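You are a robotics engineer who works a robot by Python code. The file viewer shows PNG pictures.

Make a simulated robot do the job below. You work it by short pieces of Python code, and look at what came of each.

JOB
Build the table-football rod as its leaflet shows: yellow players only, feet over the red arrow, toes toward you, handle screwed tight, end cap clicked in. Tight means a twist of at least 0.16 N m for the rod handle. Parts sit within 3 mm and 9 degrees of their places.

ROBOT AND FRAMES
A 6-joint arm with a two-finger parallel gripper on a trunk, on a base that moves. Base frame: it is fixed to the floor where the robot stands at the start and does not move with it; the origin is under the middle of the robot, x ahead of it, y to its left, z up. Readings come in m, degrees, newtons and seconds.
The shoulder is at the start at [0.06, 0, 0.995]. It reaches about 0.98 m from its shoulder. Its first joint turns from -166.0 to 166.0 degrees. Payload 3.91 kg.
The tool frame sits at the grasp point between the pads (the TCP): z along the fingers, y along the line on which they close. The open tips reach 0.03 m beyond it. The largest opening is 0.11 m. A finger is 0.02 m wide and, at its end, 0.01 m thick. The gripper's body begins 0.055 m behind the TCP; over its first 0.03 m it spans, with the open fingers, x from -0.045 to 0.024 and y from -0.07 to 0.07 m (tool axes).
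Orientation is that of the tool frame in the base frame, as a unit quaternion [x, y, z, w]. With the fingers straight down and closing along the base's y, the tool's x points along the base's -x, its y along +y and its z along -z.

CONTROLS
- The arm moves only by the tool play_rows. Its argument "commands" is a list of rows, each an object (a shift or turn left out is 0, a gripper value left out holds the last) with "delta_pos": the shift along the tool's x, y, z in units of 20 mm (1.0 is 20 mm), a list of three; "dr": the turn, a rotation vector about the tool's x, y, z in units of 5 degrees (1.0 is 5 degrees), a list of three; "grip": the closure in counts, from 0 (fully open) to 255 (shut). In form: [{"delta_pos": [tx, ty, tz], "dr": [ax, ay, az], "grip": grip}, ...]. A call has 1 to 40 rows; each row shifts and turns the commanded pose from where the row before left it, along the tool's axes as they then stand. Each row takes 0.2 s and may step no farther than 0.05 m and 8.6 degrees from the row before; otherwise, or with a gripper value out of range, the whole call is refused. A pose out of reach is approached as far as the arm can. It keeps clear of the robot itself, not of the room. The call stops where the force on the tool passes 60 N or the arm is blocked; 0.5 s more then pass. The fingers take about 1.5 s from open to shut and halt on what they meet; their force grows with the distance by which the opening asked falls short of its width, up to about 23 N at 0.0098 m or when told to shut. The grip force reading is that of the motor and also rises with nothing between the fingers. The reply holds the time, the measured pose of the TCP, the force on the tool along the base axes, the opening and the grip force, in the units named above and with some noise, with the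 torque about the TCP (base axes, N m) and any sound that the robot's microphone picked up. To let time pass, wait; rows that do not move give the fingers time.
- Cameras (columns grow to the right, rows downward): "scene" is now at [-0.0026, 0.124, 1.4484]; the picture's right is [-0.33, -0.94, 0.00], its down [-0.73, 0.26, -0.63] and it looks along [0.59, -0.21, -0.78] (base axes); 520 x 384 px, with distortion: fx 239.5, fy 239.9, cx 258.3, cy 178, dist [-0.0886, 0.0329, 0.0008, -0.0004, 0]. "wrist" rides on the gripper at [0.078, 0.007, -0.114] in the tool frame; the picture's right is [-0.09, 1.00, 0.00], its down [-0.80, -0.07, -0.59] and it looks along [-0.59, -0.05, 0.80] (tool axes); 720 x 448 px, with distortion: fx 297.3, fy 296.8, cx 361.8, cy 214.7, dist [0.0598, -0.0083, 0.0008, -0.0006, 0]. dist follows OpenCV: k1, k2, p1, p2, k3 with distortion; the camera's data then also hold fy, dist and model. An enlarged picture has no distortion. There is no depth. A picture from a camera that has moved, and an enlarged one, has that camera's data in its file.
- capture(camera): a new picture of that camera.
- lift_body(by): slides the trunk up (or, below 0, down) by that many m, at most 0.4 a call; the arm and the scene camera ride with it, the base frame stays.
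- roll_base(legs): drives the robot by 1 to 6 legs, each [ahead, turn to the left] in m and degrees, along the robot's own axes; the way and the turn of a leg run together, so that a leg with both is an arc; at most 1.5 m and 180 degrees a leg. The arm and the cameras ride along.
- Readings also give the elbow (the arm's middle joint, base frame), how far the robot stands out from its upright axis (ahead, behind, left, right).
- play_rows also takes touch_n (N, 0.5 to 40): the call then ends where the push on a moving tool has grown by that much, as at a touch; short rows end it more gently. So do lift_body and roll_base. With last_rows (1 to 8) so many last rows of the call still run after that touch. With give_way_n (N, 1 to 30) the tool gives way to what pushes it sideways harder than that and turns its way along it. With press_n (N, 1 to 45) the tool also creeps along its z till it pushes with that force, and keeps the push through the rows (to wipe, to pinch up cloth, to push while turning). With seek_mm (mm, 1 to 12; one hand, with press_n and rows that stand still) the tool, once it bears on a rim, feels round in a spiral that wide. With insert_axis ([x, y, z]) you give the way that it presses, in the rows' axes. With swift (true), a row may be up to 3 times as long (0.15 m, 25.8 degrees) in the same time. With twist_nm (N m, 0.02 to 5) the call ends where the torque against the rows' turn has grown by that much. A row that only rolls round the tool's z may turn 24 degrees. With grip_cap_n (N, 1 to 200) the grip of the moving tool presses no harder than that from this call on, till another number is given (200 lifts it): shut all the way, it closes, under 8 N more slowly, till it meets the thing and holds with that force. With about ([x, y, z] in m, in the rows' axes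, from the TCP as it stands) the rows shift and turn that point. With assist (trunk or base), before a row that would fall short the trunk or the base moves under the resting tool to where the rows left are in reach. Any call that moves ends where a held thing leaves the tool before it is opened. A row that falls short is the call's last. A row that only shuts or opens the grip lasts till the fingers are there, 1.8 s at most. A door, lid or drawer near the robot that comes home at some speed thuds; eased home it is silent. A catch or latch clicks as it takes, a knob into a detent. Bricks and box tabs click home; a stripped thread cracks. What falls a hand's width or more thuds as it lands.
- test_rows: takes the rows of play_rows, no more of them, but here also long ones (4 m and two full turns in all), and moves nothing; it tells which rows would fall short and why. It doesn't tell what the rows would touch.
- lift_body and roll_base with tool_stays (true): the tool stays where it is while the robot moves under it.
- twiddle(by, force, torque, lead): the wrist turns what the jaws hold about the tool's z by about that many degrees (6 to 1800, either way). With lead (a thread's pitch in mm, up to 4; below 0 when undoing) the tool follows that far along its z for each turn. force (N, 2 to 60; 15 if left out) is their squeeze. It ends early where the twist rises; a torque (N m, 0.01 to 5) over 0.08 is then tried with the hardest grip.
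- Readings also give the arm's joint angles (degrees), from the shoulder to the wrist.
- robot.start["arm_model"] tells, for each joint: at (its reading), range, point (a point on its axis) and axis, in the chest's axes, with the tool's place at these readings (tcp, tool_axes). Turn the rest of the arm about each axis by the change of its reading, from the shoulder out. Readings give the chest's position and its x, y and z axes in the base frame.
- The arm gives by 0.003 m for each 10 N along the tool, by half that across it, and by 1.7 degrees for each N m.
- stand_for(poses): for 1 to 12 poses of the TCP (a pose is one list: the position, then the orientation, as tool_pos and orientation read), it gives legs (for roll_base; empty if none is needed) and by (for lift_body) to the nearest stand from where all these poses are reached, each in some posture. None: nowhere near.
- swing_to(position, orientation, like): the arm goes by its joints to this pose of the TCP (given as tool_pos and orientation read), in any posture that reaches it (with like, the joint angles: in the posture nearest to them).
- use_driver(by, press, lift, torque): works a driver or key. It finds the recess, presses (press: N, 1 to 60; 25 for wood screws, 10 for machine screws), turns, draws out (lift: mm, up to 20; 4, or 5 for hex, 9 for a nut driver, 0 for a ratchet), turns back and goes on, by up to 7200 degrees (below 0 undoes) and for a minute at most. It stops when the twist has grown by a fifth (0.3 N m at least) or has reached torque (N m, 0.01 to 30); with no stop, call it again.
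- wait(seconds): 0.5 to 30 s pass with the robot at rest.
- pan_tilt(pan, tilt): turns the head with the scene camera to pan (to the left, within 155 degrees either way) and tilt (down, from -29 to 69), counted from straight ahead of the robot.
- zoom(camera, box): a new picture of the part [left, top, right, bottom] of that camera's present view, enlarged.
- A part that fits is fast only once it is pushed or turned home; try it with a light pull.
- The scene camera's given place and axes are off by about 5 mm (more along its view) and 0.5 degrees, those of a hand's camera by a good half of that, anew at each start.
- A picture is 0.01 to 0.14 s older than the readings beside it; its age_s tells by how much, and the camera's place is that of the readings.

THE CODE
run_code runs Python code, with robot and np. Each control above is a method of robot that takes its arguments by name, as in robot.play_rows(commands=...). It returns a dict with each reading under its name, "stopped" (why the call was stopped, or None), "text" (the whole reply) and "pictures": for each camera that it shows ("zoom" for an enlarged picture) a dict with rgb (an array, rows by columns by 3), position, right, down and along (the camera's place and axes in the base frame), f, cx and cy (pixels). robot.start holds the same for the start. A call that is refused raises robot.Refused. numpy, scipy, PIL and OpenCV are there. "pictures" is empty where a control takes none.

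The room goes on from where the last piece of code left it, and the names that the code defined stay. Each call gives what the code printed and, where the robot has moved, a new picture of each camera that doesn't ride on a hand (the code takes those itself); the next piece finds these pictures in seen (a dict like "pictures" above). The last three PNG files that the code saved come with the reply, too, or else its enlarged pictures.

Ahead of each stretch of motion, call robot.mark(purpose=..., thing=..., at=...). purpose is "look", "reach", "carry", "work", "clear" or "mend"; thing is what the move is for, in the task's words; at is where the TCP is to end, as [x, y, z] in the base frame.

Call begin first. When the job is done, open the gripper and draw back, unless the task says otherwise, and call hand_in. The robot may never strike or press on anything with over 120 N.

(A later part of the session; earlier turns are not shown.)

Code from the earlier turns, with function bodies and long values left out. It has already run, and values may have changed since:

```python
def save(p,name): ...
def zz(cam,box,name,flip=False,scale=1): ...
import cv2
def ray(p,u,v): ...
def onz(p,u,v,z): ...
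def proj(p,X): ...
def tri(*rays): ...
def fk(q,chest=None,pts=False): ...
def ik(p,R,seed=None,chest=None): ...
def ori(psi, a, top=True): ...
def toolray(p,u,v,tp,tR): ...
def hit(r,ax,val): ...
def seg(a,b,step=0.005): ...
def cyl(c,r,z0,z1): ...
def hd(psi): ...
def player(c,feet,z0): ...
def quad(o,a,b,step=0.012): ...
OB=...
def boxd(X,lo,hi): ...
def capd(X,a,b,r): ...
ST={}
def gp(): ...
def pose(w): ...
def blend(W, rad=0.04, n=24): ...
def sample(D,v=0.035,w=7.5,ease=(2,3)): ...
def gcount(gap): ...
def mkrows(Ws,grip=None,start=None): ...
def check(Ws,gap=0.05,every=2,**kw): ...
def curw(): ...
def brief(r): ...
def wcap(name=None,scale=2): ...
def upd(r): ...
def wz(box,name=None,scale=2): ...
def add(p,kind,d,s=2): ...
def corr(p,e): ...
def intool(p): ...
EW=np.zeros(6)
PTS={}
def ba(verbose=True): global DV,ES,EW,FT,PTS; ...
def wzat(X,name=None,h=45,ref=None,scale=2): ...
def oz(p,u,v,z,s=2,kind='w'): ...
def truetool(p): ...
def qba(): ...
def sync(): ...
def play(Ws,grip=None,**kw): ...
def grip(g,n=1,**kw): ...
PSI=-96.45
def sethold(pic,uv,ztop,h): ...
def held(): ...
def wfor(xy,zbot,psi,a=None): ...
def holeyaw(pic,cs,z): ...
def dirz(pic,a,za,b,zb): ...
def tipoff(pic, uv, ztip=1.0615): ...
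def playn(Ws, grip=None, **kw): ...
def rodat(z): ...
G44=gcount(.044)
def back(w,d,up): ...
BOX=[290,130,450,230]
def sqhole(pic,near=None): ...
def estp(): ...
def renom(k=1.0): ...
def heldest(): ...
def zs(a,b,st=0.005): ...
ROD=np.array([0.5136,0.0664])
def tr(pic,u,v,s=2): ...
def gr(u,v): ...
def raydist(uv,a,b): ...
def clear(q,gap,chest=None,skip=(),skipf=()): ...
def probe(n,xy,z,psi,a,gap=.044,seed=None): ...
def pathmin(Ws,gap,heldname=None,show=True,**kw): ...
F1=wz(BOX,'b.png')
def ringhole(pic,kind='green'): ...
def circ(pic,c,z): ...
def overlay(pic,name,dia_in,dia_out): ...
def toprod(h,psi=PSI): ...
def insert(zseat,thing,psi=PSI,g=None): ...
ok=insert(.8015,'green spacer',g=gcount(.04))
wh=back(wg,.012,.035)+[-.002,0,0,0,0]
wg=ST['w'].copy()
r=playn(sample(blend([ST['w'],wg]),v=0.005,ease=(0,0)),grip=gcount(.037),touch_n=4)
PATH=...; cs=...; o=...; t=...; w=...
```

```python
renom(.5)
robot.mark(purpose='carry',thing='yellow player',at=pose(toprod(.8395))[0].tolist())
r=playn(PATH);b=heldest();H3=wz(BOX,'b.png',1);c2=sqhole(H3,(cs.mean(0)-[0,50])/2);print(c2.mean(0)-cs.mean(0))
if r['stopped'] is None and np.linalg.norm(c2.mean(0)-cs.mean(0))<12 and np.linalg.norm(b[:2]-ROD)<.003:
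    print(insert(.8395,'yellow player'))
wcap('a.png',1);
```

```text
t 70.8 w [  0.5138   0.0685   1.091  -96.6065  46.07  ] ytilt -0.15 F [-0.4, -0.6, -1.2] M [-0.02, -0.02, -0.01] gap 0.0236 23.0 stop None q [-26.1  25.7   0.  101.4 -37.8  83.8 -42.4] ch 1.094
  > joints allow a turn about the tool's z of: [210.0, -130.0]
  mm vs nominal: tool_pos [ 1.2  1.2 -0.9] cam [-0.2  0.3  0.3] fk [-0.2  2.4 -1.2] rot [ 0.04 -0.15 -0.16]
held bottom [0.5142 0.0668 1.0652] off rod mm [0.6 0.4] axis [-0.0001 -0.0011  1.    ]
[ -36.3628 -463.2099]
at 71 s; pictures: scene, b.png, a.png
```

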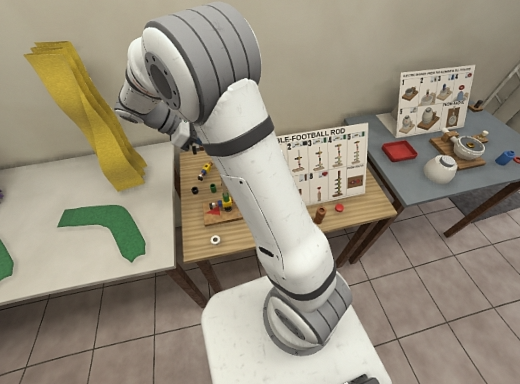

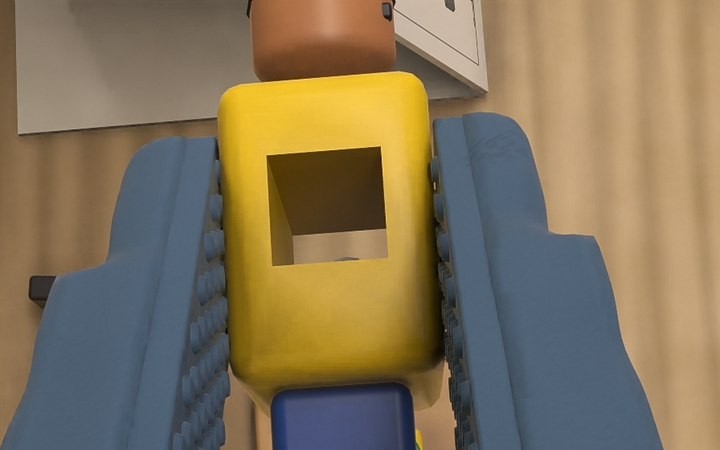

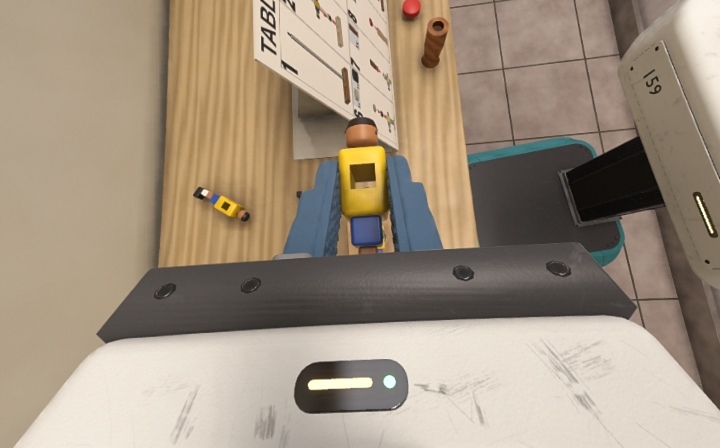

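```python
ok=insert(.8395,'yellow player');print(ok)
wcap('a.png',1)
OB['P2']=player(ROD,83.5,.8395)
w=ST['w'];wg=np.array([*PTS['gF'][:2],.747,PSI,46])
PATH=sample(blend([w,back(w,.05,.042),[.635,.125,.895,PSI,46],back(wg,.008,.05),wg],[.02,.05,.02]),v=0.028,ease=(1,4))
o=pathmin(PATH,.044);t=robot.test_rows(commands=mkrows(PATH,start=ST['nom']))['text'];print(t)
```

```text
t 72.6 w [  0.5151   0.0684   1.0578 -96.6846  46.0333] ytilt -0.15 F [-0.2, -0.6, 0.0] M [0.0, 0.04, -0.02] gap 0.0236 23.1 stop None q [-26.1  28.2   0.  103.1 -38.1  80.5 -39.8] ch 1.094
  > joints allow a turn about the tool's z of: [210.0, -130.0]
  mm vs nominal: tool_pos [-0.6  2.6  1.1] cam [1.1 0.2 1.1] fk [-0.6  2.5  0.6] rot [ 0.08 -0.16 -0.23]
held bottom [0.5139 0.0673 1.0327] off rod mm [0.3 0.9] axis [-0.0001 -0.0017  1.    ]
t 75.7 w [  0.5149   0.069    0.8643 -96.5383  46.0605] ytilt -0.08 F [0.0, 3.1, 0.7] M [0.06, 0.05, -0.03] gap 0.0236 22.8 stop None q [-26.   48.1   0.  104.8 -42.7  63.8 -25.2] ch 1.094
  > joints allow a turn about the tool's z of: [190.0, -140.0]
  mm vs nominal: tool_pos [0.7 1.9 0.7] cam [ 1.   0.7 -0.9] fk [-0.1  2.  -0.2] rot [ 0.06 -0.09 -0.09]
held bottom [0.5144 0.067  0.8402] off rod mm [0.8 0.6] axis [ 0.001  -0.0014  1.    ]
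t 76.7 w [  0.5141   0.0674   0.8657 -96.6272  46.0761] ytilt -0.08 F [-0.6, 0.2, -0.6] M [0.01, 0.01, 0.01] gap 0.0436 0.1 stop None q [-26.   48.1   0.  104.9 -42.8  63.8 -25.2] ch 1.094
  > mean force: [0.35, 1.45, 0.6]
  > joints allow a turn about the tool's z of: [190.0, -140.0]
True
14 rows; q min [-30.  46.   0.  70. -42.  65. -38.] max [-24.  73.   0. 104. -38.  77. -26.] max dq/row [2. 4. 0. 6. 2. 3. 2.]
[(0.01, 'gF', 'finger', 10.5), (0.011, 'P2', 'finger', 0.0), (0.012, 'table', 'finger', 13.0), (0.014, 'rod', 'finger', 0.0), (0.021, 'red', 'finger', 13.0), (0.021, 'stand', 'finger', 13.0), (0.024, 'G1', 'finger', 0.0), (0.034, 'b2', 'conn', 13.0)]
every row is in reach
at 77 s; pictures: scene, a.png
```

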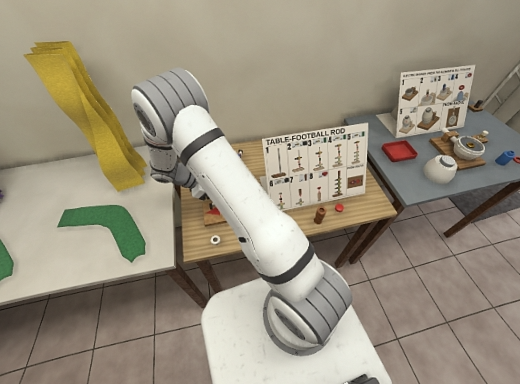

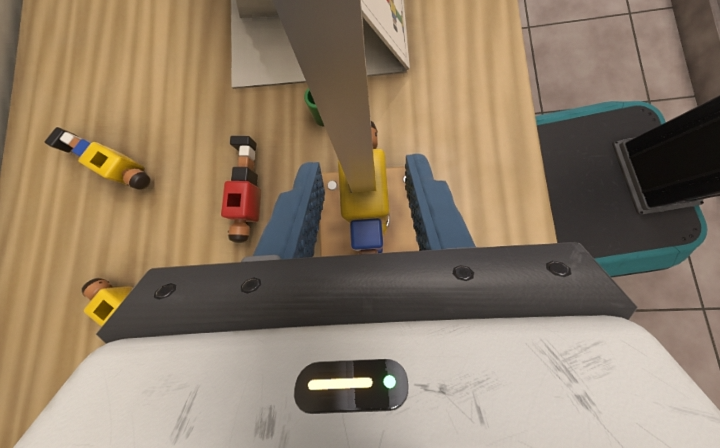

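```python
renom(.4)
robot.mark(purpose='reach',thing='green spacer',at=pose(wg)[0].tolist())
r=playn(PATH)
def gripgreen():
    F1=wz(BOX);uv=circ(F1,ringhole(F1),.759);d=oz(F1,*uv,.759)-gp();psi=curw()[3]
    print('ahead,left,up',d@hd(psi),d@hd(psi+90),d[2])
    if abs(d@hd(psi))>.004 or abs(d@hd(psi+90))>.003: return False
    grip(255);F2=wz(BOX);c=ringhole(F2)
    X=np.array([oz(F2,*u,.759) for u in c[::10]])[:,:2];s=np.linalg.lstsq(np.c_[2*X,np.ones(len(X))],(X**2).sum(1),rcond=None)[0];dia=2*np.sqrt(s[2]+s[:2]@s[:2])
    z=.759+(1-.018/dia)*(F2['position'][2]-.759);print('z by size',z)
    sethold(F2,circ(F2,c,z),z,.038);overlay(F2,'b.png',.018,.024)
    ST['top']=ST['top']+ST['R'].T@(hd(psi)*0.0003);return True
ok=r['stopped'] is None and gripgreen();print(ok);WG=wcap('a.png',1)
if ok:
    OB.pop('gF');w=ST['w']
    PATH=sample(blend([w,back(w,0,.06),[.615,.09,1.09,PSI,46],toprod(1.088)+[.045,.008,0,0,0],toprod(1.088),toprod(1.066)],[.02,.04,.02,.012]),v=0.035,ease=(2,5))
    o=pathmin(PATH[:-2],.024,'ring');t=robot.test_rows(commands=mkrows(PATH,start=ST['nom']))['text'];print(t)
```

```text
t 80.0 w [  0.6298   0.0998   0.7465 -96.185   46.0889] ytilt 0.14 F [-0.2, 0.3, 0.4] M [0.02, 0.02, -0.03] gap 0.0436 0.1 stop None q [-24.1  72.8   0.   70.7 -41.4  70.1 -33.2] ch 1.094
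  > joints allow a turn about the tool's z of: [200.0, -140.0]
  mm vs nominal: tool_pos [-2.3  0.1  0.4] cam [-2.4 -1.1 -0.6] fk [-2.4  1.8 -1.5] rot [-0.07  0.15  0.27]
circle [0.6324 0.1007] dia 0.01791 rms 3e-05
ahead,left,up -0.0011683450684745577 0.002493016953107916 0.012543468393857227
t 80.8 w [  0.6302   0.0999   0.7468 -96.1785  46.1094] ytilt 0.16 F [0.5, 0.5, 0.7] M [0.03, 0.0, -0.02] gap 0.0229 22.9 stop None q [-24.1  72.8   0.   70.7 -41.4  70.1 -33.3] ch 1.094
  > mean force: [-0.01, -0.21, 0.21]
  > joints allow a turn about the tool's z of: [200.0, -140.0]
z by size 0.7589293481859571
circle [0.6303 0.1012] dia 0.01802 rms 4e-05
hold [0.0079 0.0001 0.0107] [ 0.7207  0.0028 -0.6933] offset from gp [0.0001 0.0013 0.0122]
True
15 rows; q min [-26.  24.   0.  71. -41.  71. -49.] max [-24.  71.   0. 100. -38.  89. -34.] max dq/row [1. 5. 0. 6. 0. 3. 2.]
[(0.016, 'red', 'HELD', 0.0), (0.021, 'rod', 'HELD', 14.0), (0.022, 'red', 'finger', 0.0), (0.023, 'table', 'finger', 0.0), (0.033, 'rod', 'finger', 14.0), (0.036, 'stand', 'finger', 0.0), (0.043, 'stand', 'HELD', 0.0), (0.045, 'b2', 'conn', 0.0)]
every row is in reach
at 81 s; pictures: scene, b.png, a.png
```

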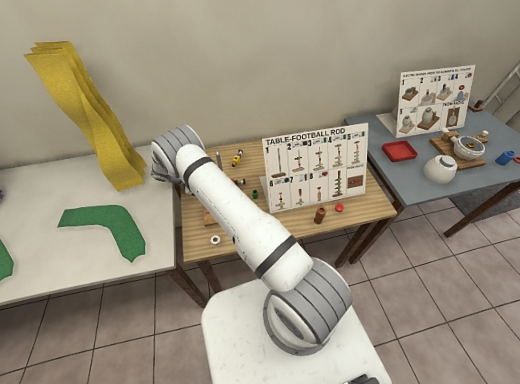

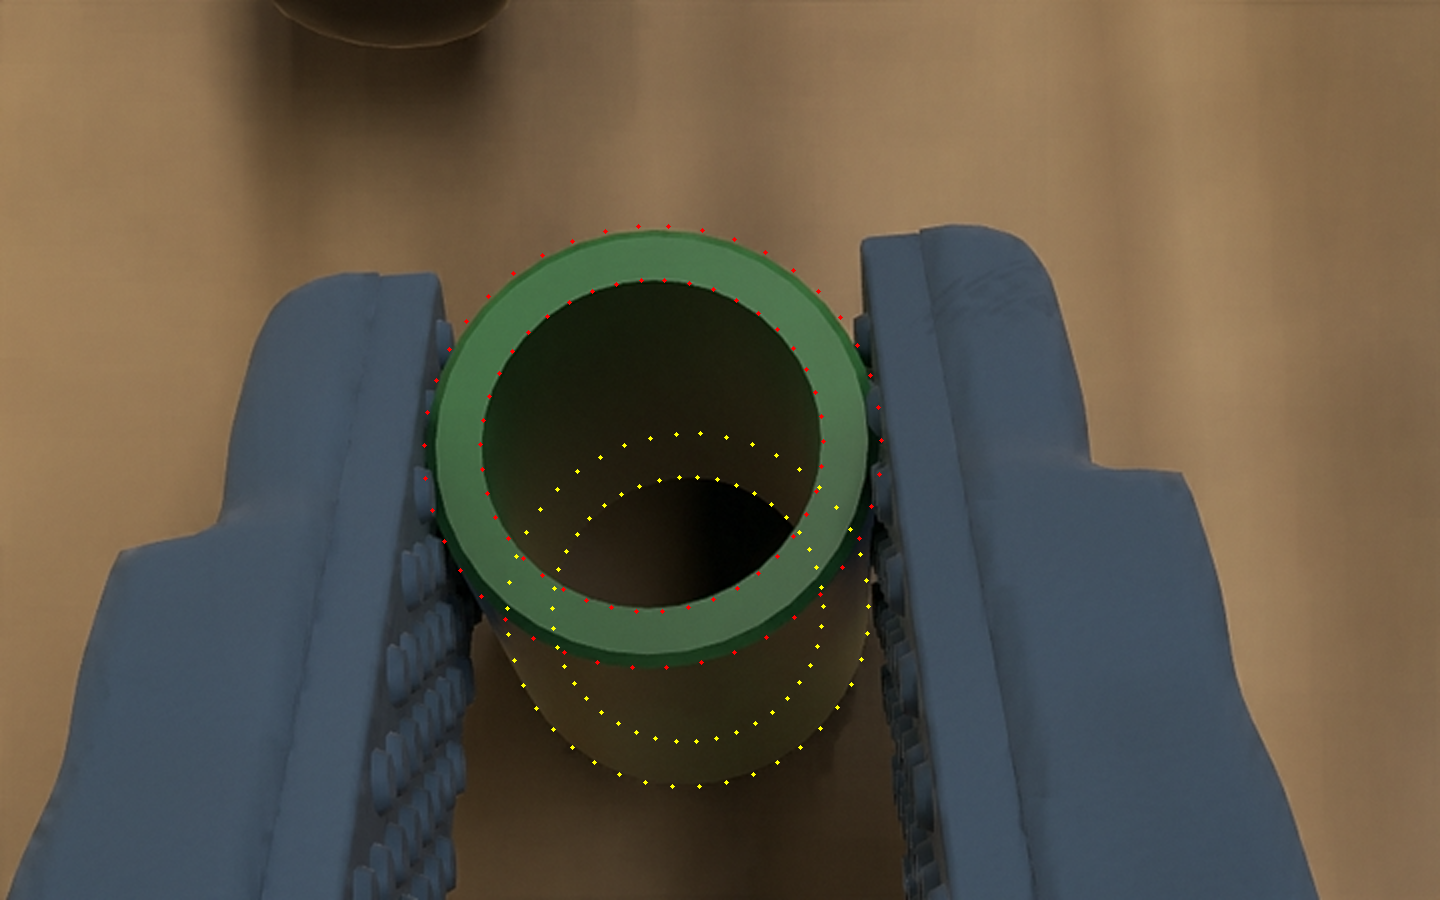

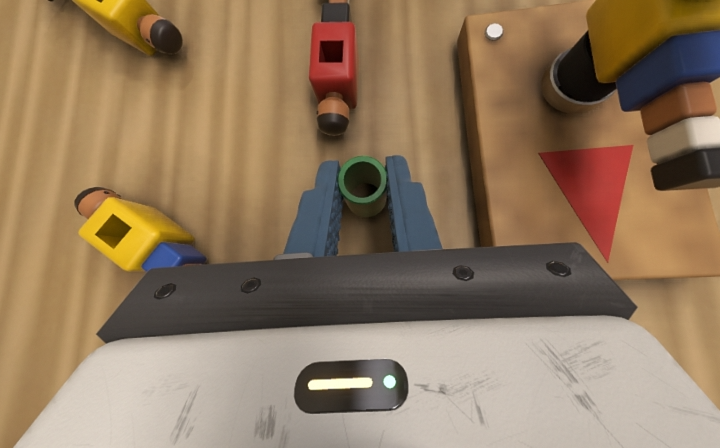

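```python
I1=wz([60,180,220,280],'c.png',1)
try: print('p3',holeyaw(I1,sqhole(I1,proj(corr(I1,EW),PTS['p3'])),.753),estp()-ST['p'])
except Exception as e: print(e)
robot.mark(purpose='carry',thing='green spacer',at=pose(toprod(.8715))[0].tolist())
renom(.2)
r=playn(PATH);b=heldest();F3=wz(BOX);overlay(F3,'b.png',.018,.024)
if r['stopped'] is None and np.linalg.norm(b[:2]-ROD)<.003 and r['finger_gap']>.021:
    print(insert(.8715,'green spacer'))
wcap('a.png',1);
```

```text
p3 (array([0.7542, 0.1035, 0.753 ]), array([45.5, 45.3, 45.4, 45.5]), array([0.0126, 0.0126, 0.0126, 0.0126])) [ 0.      0.0003 -0.0004]
t 84.6 w [  0.5124   0.0668   1.0915 -96.2904  46.0954] ytilt 0.14 F [0.1, 0.0, -0.1] M [0.0, 0.01, 0.03] gap 0.0229 22.7 stop None q [-25.9  25.3   0.  102.  -37.9  83.6 -42.8] ch 1.094
  > joints allow a turn about the tool's z of: [210.0, -130.0]
  mm vs nominal: tool_pos [-1.9  2.1 -1.1] cam [-1.   1.3 -0.4] fk [-2.   2.3 -1.9] rot [0.03 0.14 0.16]
held bottom [0.5122 0.0674 1.0647] off rod mm [-1.4  1. ] axis [-0.0004 -0.0002  1.    ]
t 86.4 w [  0.5139   0.0655   1.0581 -96.2761  46.0704] ytilt 0.19 F [-0.2, -0.1, 0.0] M [0.01, 0.03, 0.01] gap 0.0229 23.2 stop None q [-25.7  28.    0.  103.3 -38.3  80.2 -40.4] ch 1.094
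  > joints allow a turn about the tool's z of: [210.0, -130.0]
  mm vs nominal: tool_pos [ 1.  -0.4  0.5] cam [0.5 0.  0.3] fk [ 0.7  1.8 -0. ] rot [0.06 0.18 0.17]
held bottom [0.5145 0.0659 1.0321] off rod mm [ 0.9 -0.5] axis [ 0.0004 -0.0007  1.    ]
t 89.2 w [  0.5138   0.065    0.8994 -96.3179  46.167 ] ytilt 0.22 F [-3.9, -0.1, 2.0] M [-0.01, -0.02, -0.07] gap 0.0229 23.0 stop None q [-25.7  44.2   0.  105.7 -41.9  66.  -28. ] ch 1.094
  > joints allow a turn about the tool's z of: [200.0, -140.0]
  mm vs nominal: tool_pos [1.9 1.  1. ] cam [ 0.4 -0.4  1.1] fk [ 0.   1.8 -0.8] rot [-0.03  0.22  0.13]
held bottom [0.5145 0.0662 0.8728] off rod mm [ 0.9 -0.2] axis [0.0011 0.0009 1.    ]
t 90.4 w [  0.514    0.0652   0.8993 -96.2425  46.1444] ytilt 0.2 F [-0.2, -0.7, 0.1] M [0.02, -0.03, 0.03] gap 0.0438 0.1 stop None q [-25.7  44.1   0.  105.8 -42.   66.  -27.9] ch 1.094
  > mean force: [-0.82, -0.36, -0.28]
  > joints allow a turn about the tool's z of: [200.0, -140.0]
True
at 90 s; pictures: scene, c.png, b.png, a.png
```

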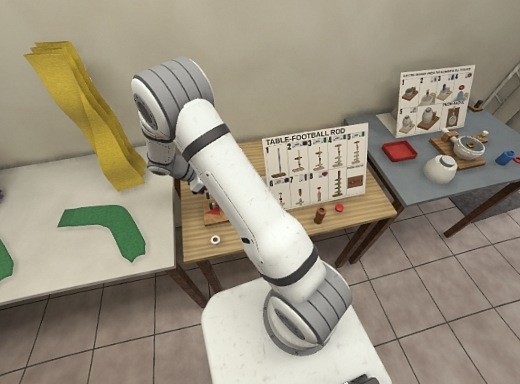

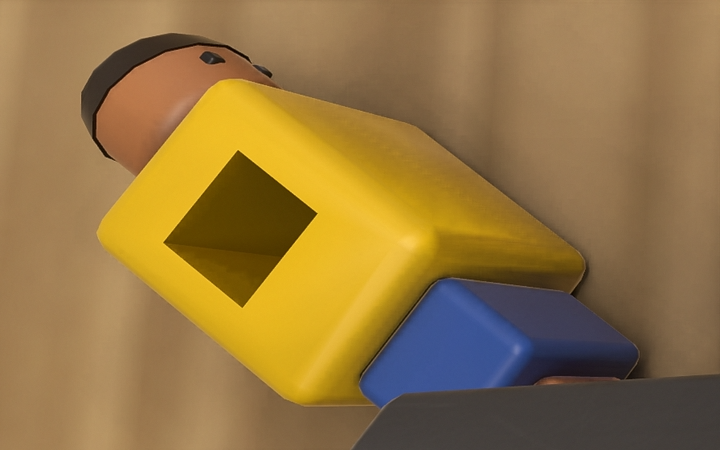

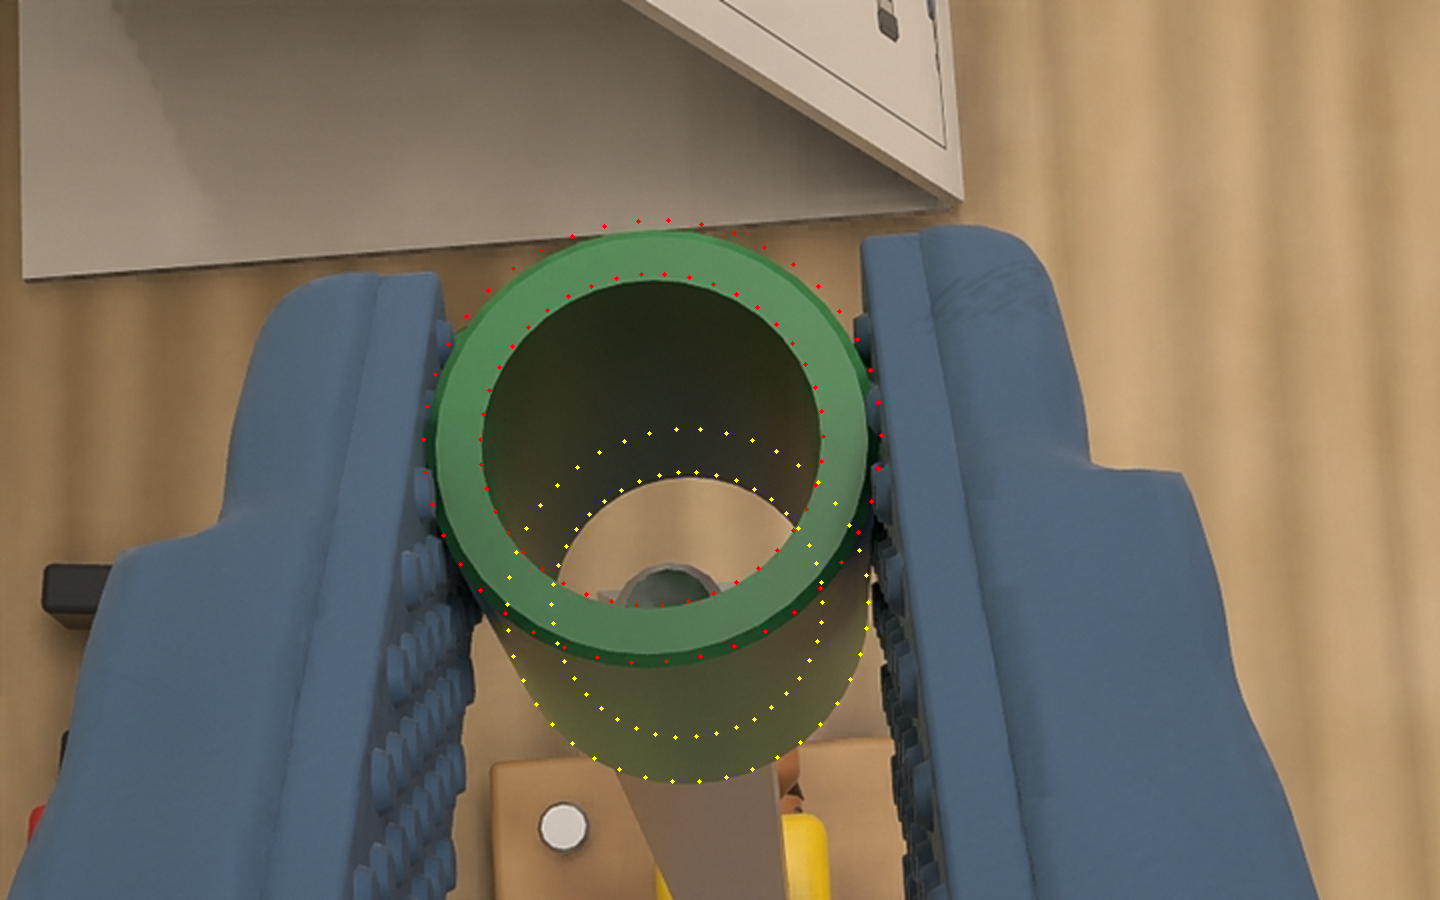

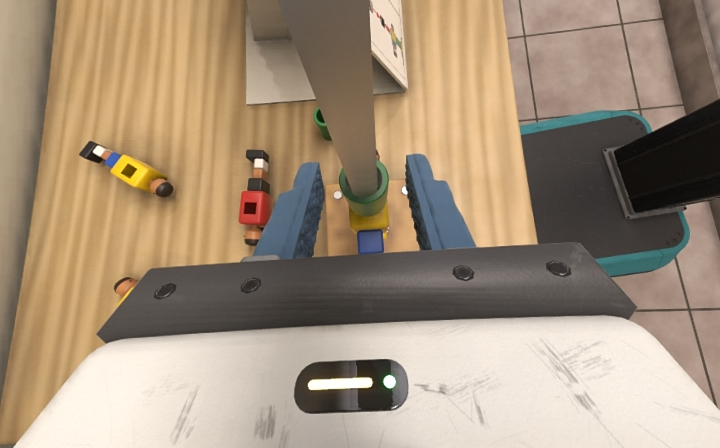

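```python
OB['G2']=cyl(ROD,.012,.8715,.9095)
w=ST['w'];wg=np.array([.7545,.1035,.7425,-44.6,46])
PATH=sample(blend([w,back(w,.05,.02),[.64,.125,.90,-78,46],back(wg,.015,.05),wg],[.02,.05,.025]),v=0.028,ease=(1,4))
o=pathmin(PATH,.044);t=robot.test_rows(commands=mkrows(PATH,start=ST['nom']))['text'];print(t)
def gripplayer(near=None):
    F1=wz(BOX,'c.png',1);cs=sqhole(F1,near);h=holeyaw(F1,cs,.753);d=h[0]-gp();psi=curw()[3]
    print(h,'ahead,left,up',d@hd(psi),d@hd(psi+90),d[2])
    if abs(d@hd(psi))>.004 or abs(d@hd(psi+90))>.0035: return False
    grip(255);F2=wz(BOX,'b.png',1);cs=sqhole(F2,near);h=holeyaw(F2,cs,.753)
    H=np.array([oz(F2,*uv,.753) for uv in cs]);L=np.mean(np.linalg.norm(H-np.roll(H,1,0),axis=1))
    z=.753+(1-.01252/L)*(F2['position'][2]-.753);print(h,L,'z by size',z)
    sethold(F2,cs.mean(0),(z+.753)/2,.032);return True
if o[0][0]>0.007 and 'every row' in t:
    renom(.3)
    robot.mark(purpose='reach',thing='yellow player',at=pose(wg)[0].tolist())
    r=playn(PATH)
    ok=r['stopped'] is None and gripplayer();print(ok);wcap('a.png',1)
    if ok:
        OB.pop('p3');w=ST['w']
        PATH=sample(blend([w,back(w,0,.06),[.64,.09,1.10,-82,46],toprod(1.088)+[.05,.008,0,5,0],toprod(1.088),toprod(1.066)],[.02,.04,.02,.012]),v=0.035,ease=(2,5))
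        o=pathmin(PATH[:-2],.024,'player');t=robot.test_rows(commands=mkrows(PATH,start=ST['nom']))['text'];print(t)
```

```text
16 rows; q min [-30.  44.   0.  77. -80.  41. -49.] max [-20.  71.   0. 105. -39.  71. -28.] max dq/row [2. 3. 0. 4. 6. 5. 3.]
[(0.007, 'table', 'finger', 15.0), (0.01, 'G2', 'finger', 0.0), (0.01, 'p3', 'finger', 14.0), (0.014, 'rod', 'finger', 0.0), (0.023, 'P2', 'finger', 0.0), (0.034, 'b2', 'conn', 15.0), (0.048, 'rod', 'fore2', 15.0), (0.051, 'G1', 'finger', 0.0)]
every row is in reach
at 90 s; pictures: scene
```

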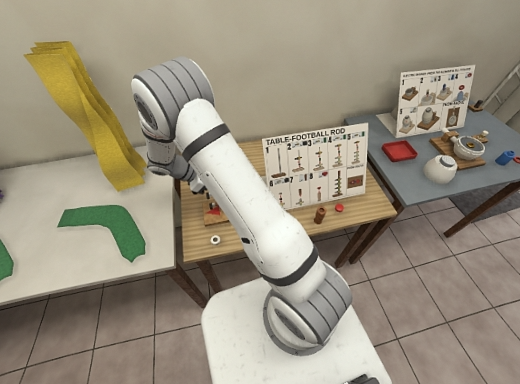

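```python
wg[2]=.744
PATH=sample(blend([w,back(w,.05,.02),[.64,.125,.90,-78,46],back(wg,.015,.05),wg],[.02,.05,.025]),v=0.028,ease=(1,4))
renom(.3)
robot.mark(purpose='reach',thing='yellow player',at=pose(wg)[0].tolist())
r=playn(PATH)
ok=r['stopped'] is None and gripplayer();print(ok);wcap('a.png',1)
if ok:
    OB.pop('p3');w=ST['w']
    PATH=sample(blend([w,back(w,0,.06),[.64,.09,1.10,-82,46],toprod(1.088)+[.05,.008,0,5,0],toprod(1.088),toprod(1.066)],[.02,.04,.02,.012]),v=0.035,ease=(2,5))
    o=pathmin(PATH[:-2],.024,'player');t=robot.test_rows(commands=mkrows(PATH,start=ST['nom']))['text'];print(t)
```

```text
t 94.1 w [  0.7563   0.1013   0.7457 -44.9364  45.8672] ytilt -0.15 F [-0.3, 0.1, 0.8] M [0.04, 0.0, 0.01] gap 0.0438 0.0 stop None q [-20.4  70.3   0.   77.4 -79.9  41.5 -47. ] ch 1.094
  > joints allow a turn about the tool's z of: [220.0, -120.0]
  mm vs nominal: tool_pos [ 0.9 -2.6  1.8] cam [ 1.9 -2.2  1.8] fk [ 0.4 -0.7  0.5] rot [ 0.2  -0.01 -0.34]
(array([0.7555, 0.1042, 0.753 ]), array([45.6, 45.3, 44.9, 45.4]), array([0.0126, 0.0126, 0.0126, 0.0124])) ahead,left,up -0.0027116124147347556 0.0015139005306441787 0.007271849495698368
t 94.8 w [  0.7566   0.1014   0.7459 -44.9179  45.835 ] ytilt -0.11 F [-1.2, 0.4, 0.0] M [-0.01, 0.01, 0.0] gap 0.0237 23.4 stop None q [-20.4  70.3   0.   77.3 -79.8  41.5 -47.1] ch 1.094
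  > mean force: [0.26, 0.39, 0.07]
  > joints allow a turn about the tool's z of: [220.0, -120.0]
code31:18: RuntimeWarning: Mean of empty slice.
  s=c[(t>.12)&(t<.88)&(np.abs((c-a)@nn)<3)];mu=s.mean(0);nn=np.linalg.svd(s-mu)[2][1]
numpy/_core/_methods.py:136: RuntimeWarning: invalid value encountered in divide
  ret = um.true_divide(
Traceback (most recent call last):
  File "code52", line 7, in <module>
    ok=r['stopped'] is None and gripplayer();print(ok);wcap('a.png',1)
                                ~~~~~~~~~~^^
  File "code51", line 10, in gripplayer
    grip(255);F2=wz(BOX,'b.png',1);cs=sqhole(F2,near);h=holeyaw(F2,cs,.753)
                                      ~~~~~~^^^^^^^^^
  File "code31", line 21, in sqhole
    return np.array([np.linalg.solve(np.array([L[i-1][0],L[i][0]]),[L[i-1][1],L[i][1]]) for i in range(4)])*2+.5
                     ~~~~~~~~~~~~~~~^^^^^^^^^^^^^^^^^^^^^^^^^^^^^^^^^^^^^^^^^^^^^^^^^^^
numpy.linalg.LinAlgError: Singular matrix
at 95 s; pictures: scene, c.png, b.png
```

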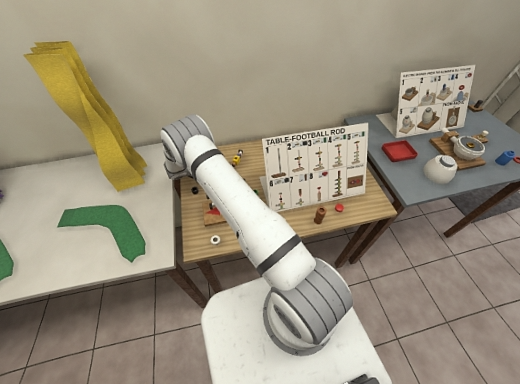

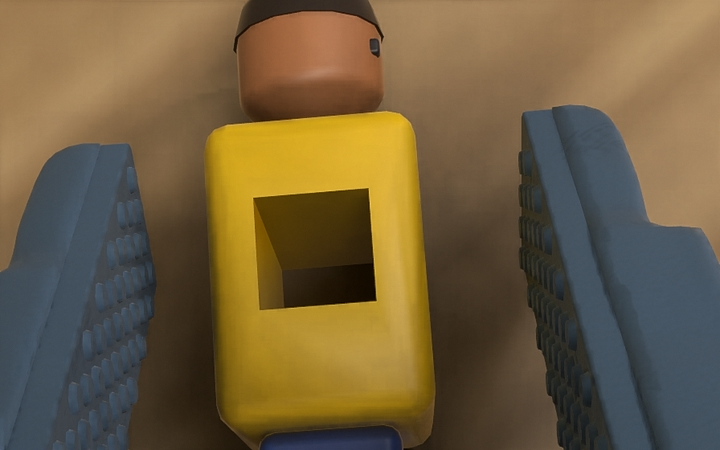

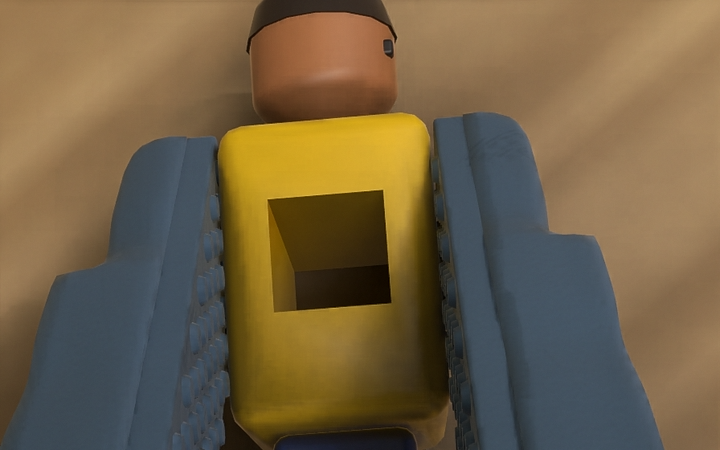

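```python
J2=wz(BOX)
def refine(pic,cs):
    # sub-pixel edge fit of a quadrilateral given at scale 1
    from scipy.ndimage import map_coordinates
    g=cv2.GaussianBlur(pic['rgb'][...,0].astype(np.float32),(0,0),.8);cs=np.array(cs,float);L=[]
    for i in range(4):
        a,b=cs[i],cs[(i+1)%4];d=(b-a)/np.linalg.norm(b-a);n=np.array([-d[1],d[0]]);pts=[]
        for t in np.linspace(.1,.9,25):
            s=np.arange(-4,4.01,.25);X=a+(b-a)*t+s[:,None]*n;v=map_coordinates(g,[X[:,1],X[:,0]],order=1);gr=np.gradient(v)**4
            pts.append(a+(b-a)*t+n*(gr@s/gr.sum()))
        pts=np.array(pts);mu=pts.mean(0);nn=np.linalg.svd(pts-mu)[2][1];L.append((nn,nn@mu))
    return np.array([np.linalg.solve(np.array([L[i-1][0],L[i][0]]),[L[i-1][1],L[i][1]]) for i in range(4)])*2+.5
cs=refine(J2,[(268,199),(383,190),(391,303),(274,312)]);print(cs,holeyaw(J2,cs,.753))
sethold(J2,cs.mean(0),.7535,.032)
OB.pop('p3');w=ST['w']
PATH=sample(blend([w,back(w,0,.06),[.64,.09,1.10,-82,46],toprod(1.088)+[.05,.008,0,5,0],toprod(1.088),toprod(1.0665)],[.02,.04,.02,.012]),v=0.035,ease=(2,5))
o=pathmin(PATH[:-2],.024,'player');t=robot.test_rows(commands=mkrows(PATH,start=ST['nom']))['text'];print(t)
if o[0][0]>0.012 and 'every row' in t:
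    renom(.3)
    robot.mark(purpose='carry',thing='yellow player',at=pose(toprod(.9095))[0].tolist())
    r=playn(PATH);b=heldest();H3=wz(BOX,'b.png',1);c2=refine(H3,(cs-.5)/2);print(c2-cs)
    if r['stopped'] is None and np.abs(c2-cs).max()<5 and np.linalg.norm(b[:2]-ROD)<.003:
        print(insert(.9095,'yellow player'))
    wcap('a.png',1)
```

```text
[[534.6265 398.483 ]
 [765.6637 379.3018]
 [782.0138 605.5652]
 [547.2199 624.3562]] (array([0.7545, 0.1035, 0.753 ]), array([45.5, 45.3, 45.6, 45.3]), array([0.0127, 0.0126, 0.0127, 0.0127]))
hold [0.0033 0.     0.0124] [ 0.7173 -0.002  -0.6967] offset from gp [-0.0022  0.0022  0.0076]
17 rows; q min [-25.  24.   0.  78. -80.  42. -59.] max [-20.  69.   0. 101. -38.  85. -45.] max dq/row [1. 4. 0. 5. 5. 5. 4.]
[(0.02, 'table', 'finger', 0.0), (0.021, 'rod', 'HELD', 16.0), (0.031, 'rod', 'finger', 16.0), (0.039, 'b2', 'HELD', 0.0), (0.045, 'b2', 'conn', 0.0), (0.053, 'rod', 'fore2', 0.0), (0.066, 'red', 'body', 0.0), (0.069, 'white_table', 'body', 0.0)]
every row is in reach
t 99.0 w [  0.5127   0.066    1.0947 -96.6389  46.1048] ytilt -0.28 F [1.0, 0.0, -0.3] M [0.0, -0.02, 0.01] gap 0.0237 23.0 stop None q [-25.7  25.    0.  101.9 -37.9  83.6 -42.7] ch 1.094
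  > joints allow a turn about the tool's z of: [210.0, -130.0]
  mm vs nominal: tool_pos [-1.4  2.2  2.6] cam [-0.7  2.8  3.8] fk [-1.   3.3  1.7] rot [-0.3  -0.25 -0.19]
held bottom [0.513  0.068  1.0691] off rod mm [-0.6  1.6] axis [-0.0024  0.005   1.    ]
[[-0.1862 -0.0641]
 [-0.1381  0.1303]
 [ 0.7457  0.4737]
 [ 0.1977  0.0229]]
t 101.0 w [  0.514    0.0638   1.055  -96.0767  45.5981] ytilt 0.19 F [0.8, 2.6, 0.3] M [0.02, -0.04, -0.03] gap 0.0237 23.4 stop None q [-25.5  27.8   0.  104.1 -38.3  79.2 -40.4] ch 1.094
  > joints allow a turn about the tool's z of: [210.0, -130.0]
  mm vs nominal: tool_pos [ 0.1 -0.3 -1.4] cam [ 0.6  0.5 -1.3] fk [-0.9  2.1 -2.2] rot [0.26 0.16 0.37]
held bottom [0.5138 0.0663 1.0301] off rod mm [ 0.2 -0.1] axis [ 0.0048 -0.0047  1.    ]
t 103.3 w [  0.5138   0.0636   0.935  -96.0915  45.8797] ytilt 0.1 F [0.1, 0.9, 5.9] M [-0.11, -0.03, -0.03] gap 0.0237 22.9 stop None q [-25.6  39.8   0.  106.5 -41.2  68.3 -30.6] ch 1.0943
  > joints allow a turn about the tool's z of: [200.0, -140.0]
  mm vs nominal: tool_pos [ 0.8  1.2 -0.2] cam [0.3 0.2 0.1] fk [-0.1  1.8 -0.7] rot [-0.03  0.11  0.36]
held bottom [0.5143 0.0666 0.9101] off rod mm [0.7 0.2] axis [0.0038 0.0004 1.    ]
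t 104.5 w [  0.5138   0.0632   0.9355 -96.1075  45.8999] ytilt 0.15 F [0.1, -0.6, -0.3] M [0.0, 0.0, 0.01] gap 0.0436 0.1 stop None q [-25.6  39.8   0.  106.5 -41.1  68.3 -30.7] ch 1.0941
  > mean force: [-0.04, 0.44, 0.01]
  > joints allow a turn about the tool's z of: [200.0, -140.0]
True
at 105 s; pictures: scene, b.png, a.png
```

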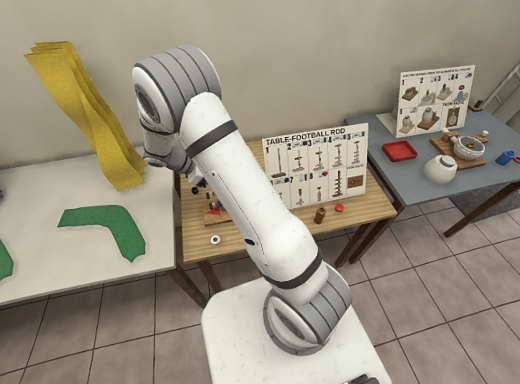

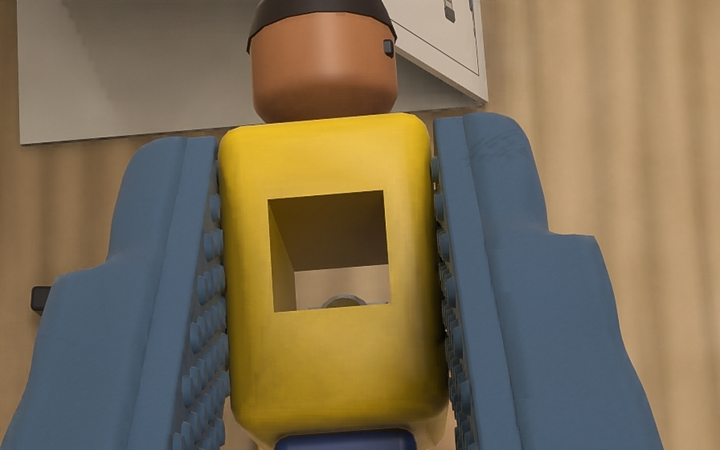

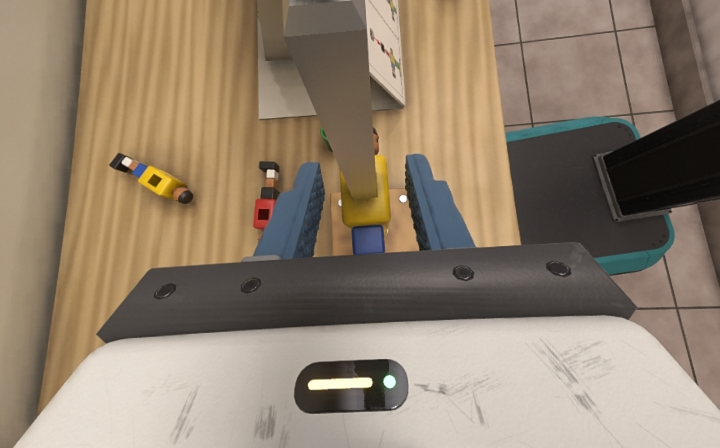

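```python
OB['P3']=player(ROD,83.5,.9095)
w=ST['w'];wg=np.array([*PTS['gM'][:2],.749,-156,36])
PATH=sample(blend([w,back(w,.05,.042),[.625,.095,.975,-108,42],[.605,-.015,.90,-148,37],[.556,-.047,.80,-156,36],wg],[.02,.05,.05,.025]),v=0.028,ease=(1,4))
o=pathmin(PATH,.044);t=robot.test_rows(commands=mkrows(PATH,start=ST['nom']))['text'];print(t);print(o[8:14])
X=onz(corr(F1,EW),0,0,.75)
```

```text
19 rows; q min [-29.  38.   0.  74. -40.  66. -37.] max [  0.  65.   0. 105. -15.  86. -14.] max dq/row [3. 3. 0. 7. 3. 4. 4.]
[(0.009, 'gM', 'finger', 16.0), (0.011, 'P3', 'finger', 0.0), (0.014, 'rod', 'finger', 0.0), (0.015, 'table', 'finger', 18.0), (0.023, 'G2', 'finger', 0.0), (0.027, 'leaflet', 'cam', 17.5), (0.028, 'stand', 'finger', 18.0), (0.033, 'P2', 'body', 15.5)]
every row is in reach
[(0.041, 'red', 'conn', 18.0), (0.042, 'rod', 'fore', 17.5), (0.043, 'P1', 'body', 18.0), (0.043, 'P1', 'finger', 14.5), (0.043, 'P2', 'finger', 13.0), (0.049, 'P3', 'body', 13.0)]
at 105 s; pictures: scene
```

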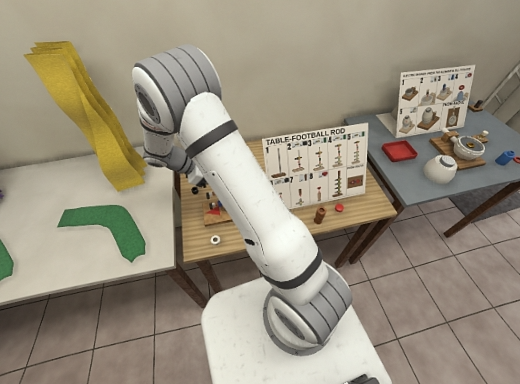

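```python
renom(.5)
robot.mark(purpose='reach',thing='green spacer',at=pose(wg)[0].tolist())
r=playn(PATH);WH=wcap('a.png',1)
ok=r['stopped'] is None and gripgreen();print(ok)
if ok:
    ST['top']=ST['top']-ST['R'].T@(hd(-156)*0.0002)
    OB.pop('gM');w=ST['w'];PS3=-156
    PATH=sample(blend([w,[.556,-.047,.81,-156,36],[.59,-.015,.92,-156,36],[.565,.025,1.115,-156,36],toprod(1.088,PS3)+[.022,-.018,0,0,0],toprod(1.088,PS3),toprod(1.0665,PS3)],[.02,.05,.04,.02,.012]),v=0.032,ease=(3,5))
    o=pathmin(PATH[:-2],.024,'ring');t=robot.test_rows(commands=mkrows(PATH,start=ST['nom']))['text'];print(t)
    pathmin([toprod(z,PS3) for z in (1.03,1.0,.97,.9415)],.044)
```

```text
t 108.8 w [   0.5448   -0.058     0.7487 -155.8602   35.842 ] ytilt 0.03 F [-0.4, 0.3, -0.1] M [-0.05, 0.04, 0.01] gap 0.0436 0.0 stop None q [  0.2  65.5   0.   83.1 -15.5  65.5 -13.6] ch 1.0944
  > joints allow a turn about the tool's z of: [180.0, -150.0]
  mm vs nominal: tool_pos [ 0.8 -0.5 -1.2] cam [ 1.  -1.7 -0.3] fk [ 1.5  0.1 -1.4] rot [ 0.09 -0.13  0.14]
circle [ 0.5444 -0.0572] dia 0.01811 rms 4e-05
ahead,left,up 8.845855919955735e-05 -0.0008521063630363105 0.01030119683367725
t 109.8 w [   0.5445   -0.0577    0.7491 -155.8601   35.8377] ytilt 0.02 F [0.8, 0.5, 0.4] M [-0.01, 0.0, 0.0] gap 0.0224 23.2 stop None q [  0.2  65.5   0.   83.2 -15.5  65.5 -13.6] ch 1.0944
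  > mean force: [-0.18, -0.05, -0.03]
  > joints allow a turn about the tool's z of: [180.0, -150.0]
z by size 0.8992793424245913
circle [ 0.5556 -0.0457] dia 1e-05 rms 0.0
hold [ 0.0758  0.0065 -0.1105] [ 0.5855  0.0004 -0.8107] offset from gp [0.011  0.012  0.1502]
True
19 rows; q min [-11.  37.   0.  75. -15.  66. -16.] max [  0.  65.   0.  95.  -8. 101. -10.] max dq/row [1. 3. 0. 5. 1. 4. 1.]
[(-0.009, 'rod', 'finger', 17.5), (0.017, 'P3', 'finger', 18.0), (0.02, 'rod', 'HELD', 18.0), (0.022, 'table', 'finger', 0.0), (0.029, 'leaflet', 'cam', 0.0), (0.032, 'P2', 'body', 0.5), (0.033, 'leaflet', 'HELD', 0.0), (0.038, 'stand', 'finger', 0.0)]
every row is in reach
4 rows; q min [-11.  44.   0.  94.  -8.  68.  -9.] max [-11.  53.   0.  96.  -8.  76.  -8.] max dq/row [0. 3. 0. 1. 0. 3. 0.]
[(-0.017, 'rod', 'cam', 1.0), (-0.013, 'P3', 'body', 2.0), (-0.008, 'P3', 'finger', 0.5), (-0.007, 'P2', 'finger', 2.5), (0.0, 'G2', 'body', 3.0), (0.001, 'rod', 'body', 0.0), (0.004, 'G1', 'finger', 3.0), (0.004, 'G2', 'finger', 0.5)]
at 110 s; pictures: scene, a.png, b.png
```

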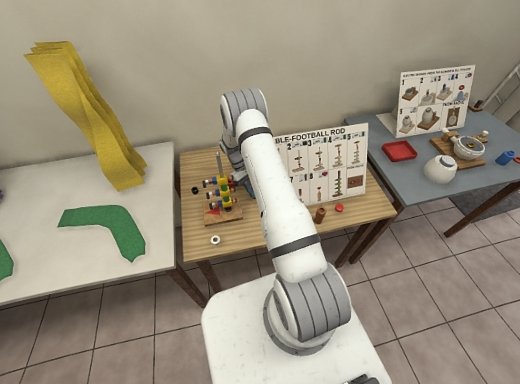

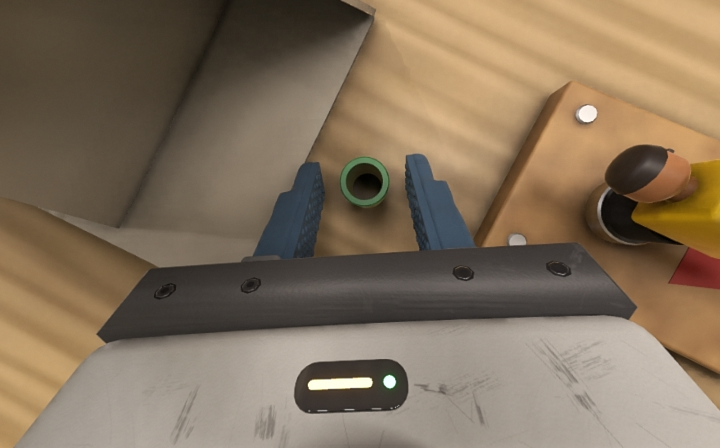

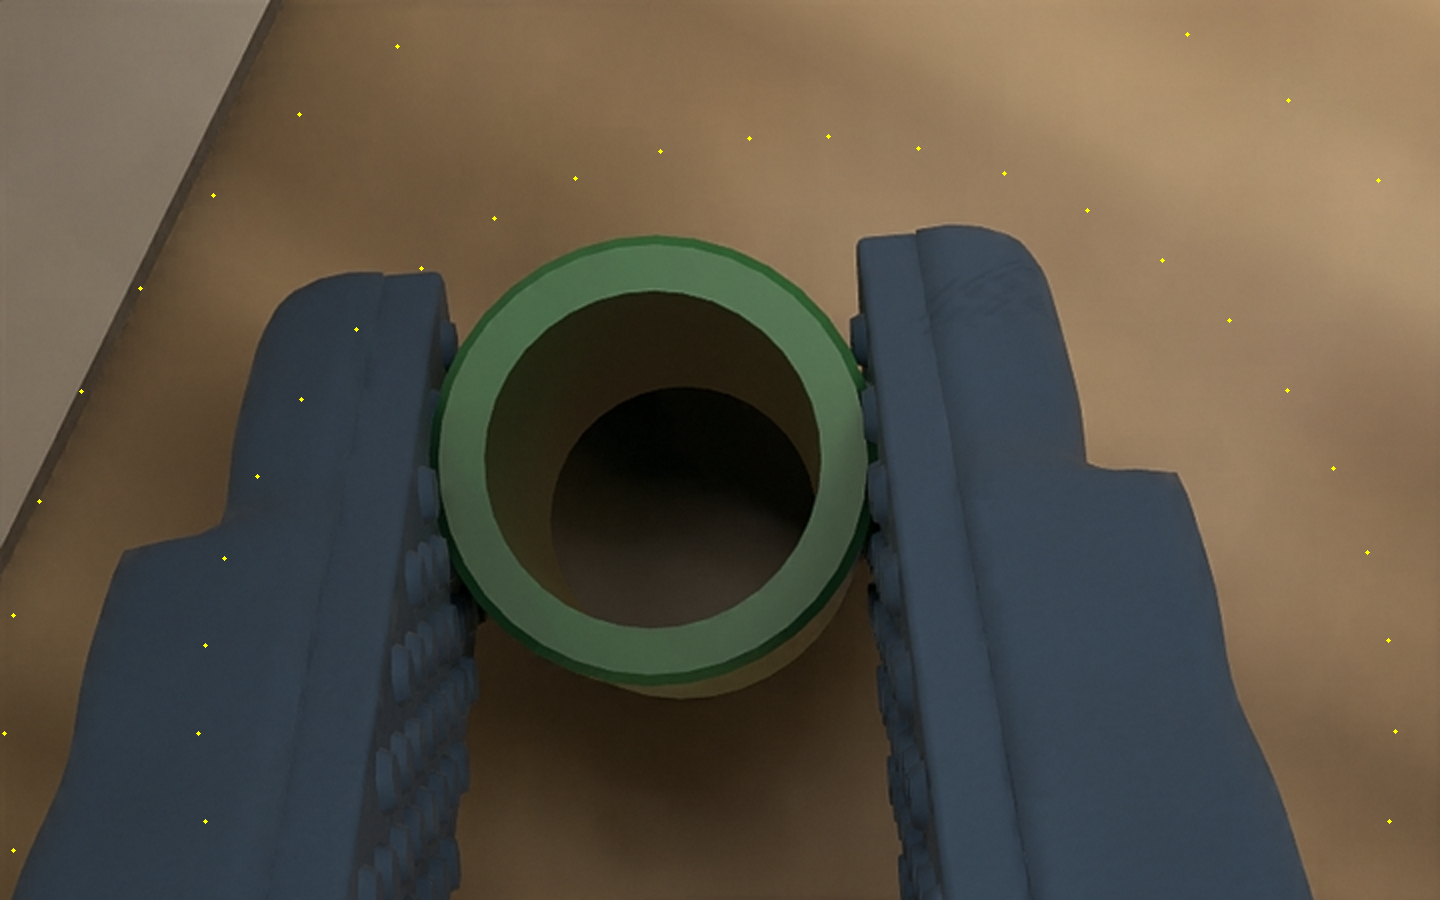

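```python
K1=wz(BOX);print(np.linalg.norm(oz(K1,485,460,.759)-oz(K1,821,460,.759)))
sethold(K1,(653,460),.759,.038);overlay(K1,'b.png',.018,.024)
PATH=sample(blend([w,[.556,-.047,.81,-156,36],[.59,-.015,.92,-156,36],[.565,.025,1.115,-156,36],toprod(1.088,PS3)+[.022,-.018,0,0,0],toprod(1.088,PS3),toprod(1.0665,PS3)],[.02,.05,.04,.02,.012]),v=0.032,ease=(3,5))
o=pathmin(PATH[:-2],.024,'ring');t=robot.test_rows(commands=mkrows(PATH,start=ST['nom']))['text'];print(t)
pathmin([toprod(z,PS3) for z in (1.03,1.0,.97,.9415)],.044)
SK=zz('scene',[190,145,260,228],'a.png',False,2)
```

```text
0.017911480239694366
hold [0.006  0.     0.0121] [ 0.5855  0.0004 -0.8107] offset from gp [-0.0003 -0.0001  0.0099]
17 rows; q min [-12.  31.   0.  75. -15.  66. -16.] max [  0.  65.   0.  85.  -7. 103. -11.] max dq/row [2. 3. 0. 4. 1. 4. 2.]
[(0.02, 'rod', 'HELD', 16.0), (0.022, 'table', 'finger', 0.0), (0.029, 'leaflet', 'cam', 0.0), (0.032, 'P2', 'body', 0.5), (0.034, 'rod', 'finger', 16.0), (0.038, 'stand', 'finger', 0.0), (0.04, 'stand', 'HELD', 1.0), (0.042, 'red', 'HELD', 1.5)]
every row is in reach
4 rows; q min [-12.  34.   0.  89.  -7.  83. -10.] max [-12.  40.   0.  92.  -7.  93.  -9.] max dq/row [0. 2. 0. 2. 0. 4. 0.]
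[(0.014, 'rod', 'finger', 0.0), (0.016, 'P3', 'finger', 3.0), (0.047, 'G2', 'finger', 3.0), (0.086, 'P2', 'finger', 3.0), (0.117, 'G1', 'finger', 3.0), (0.144, 'leaflet', 'finger', 3.0), (0.156, 'P1', 'finger', 3.0), (0.218, 'stand', 'finger', 3.0)]
at 110 s; pictures: scene, b.png, a.png
```

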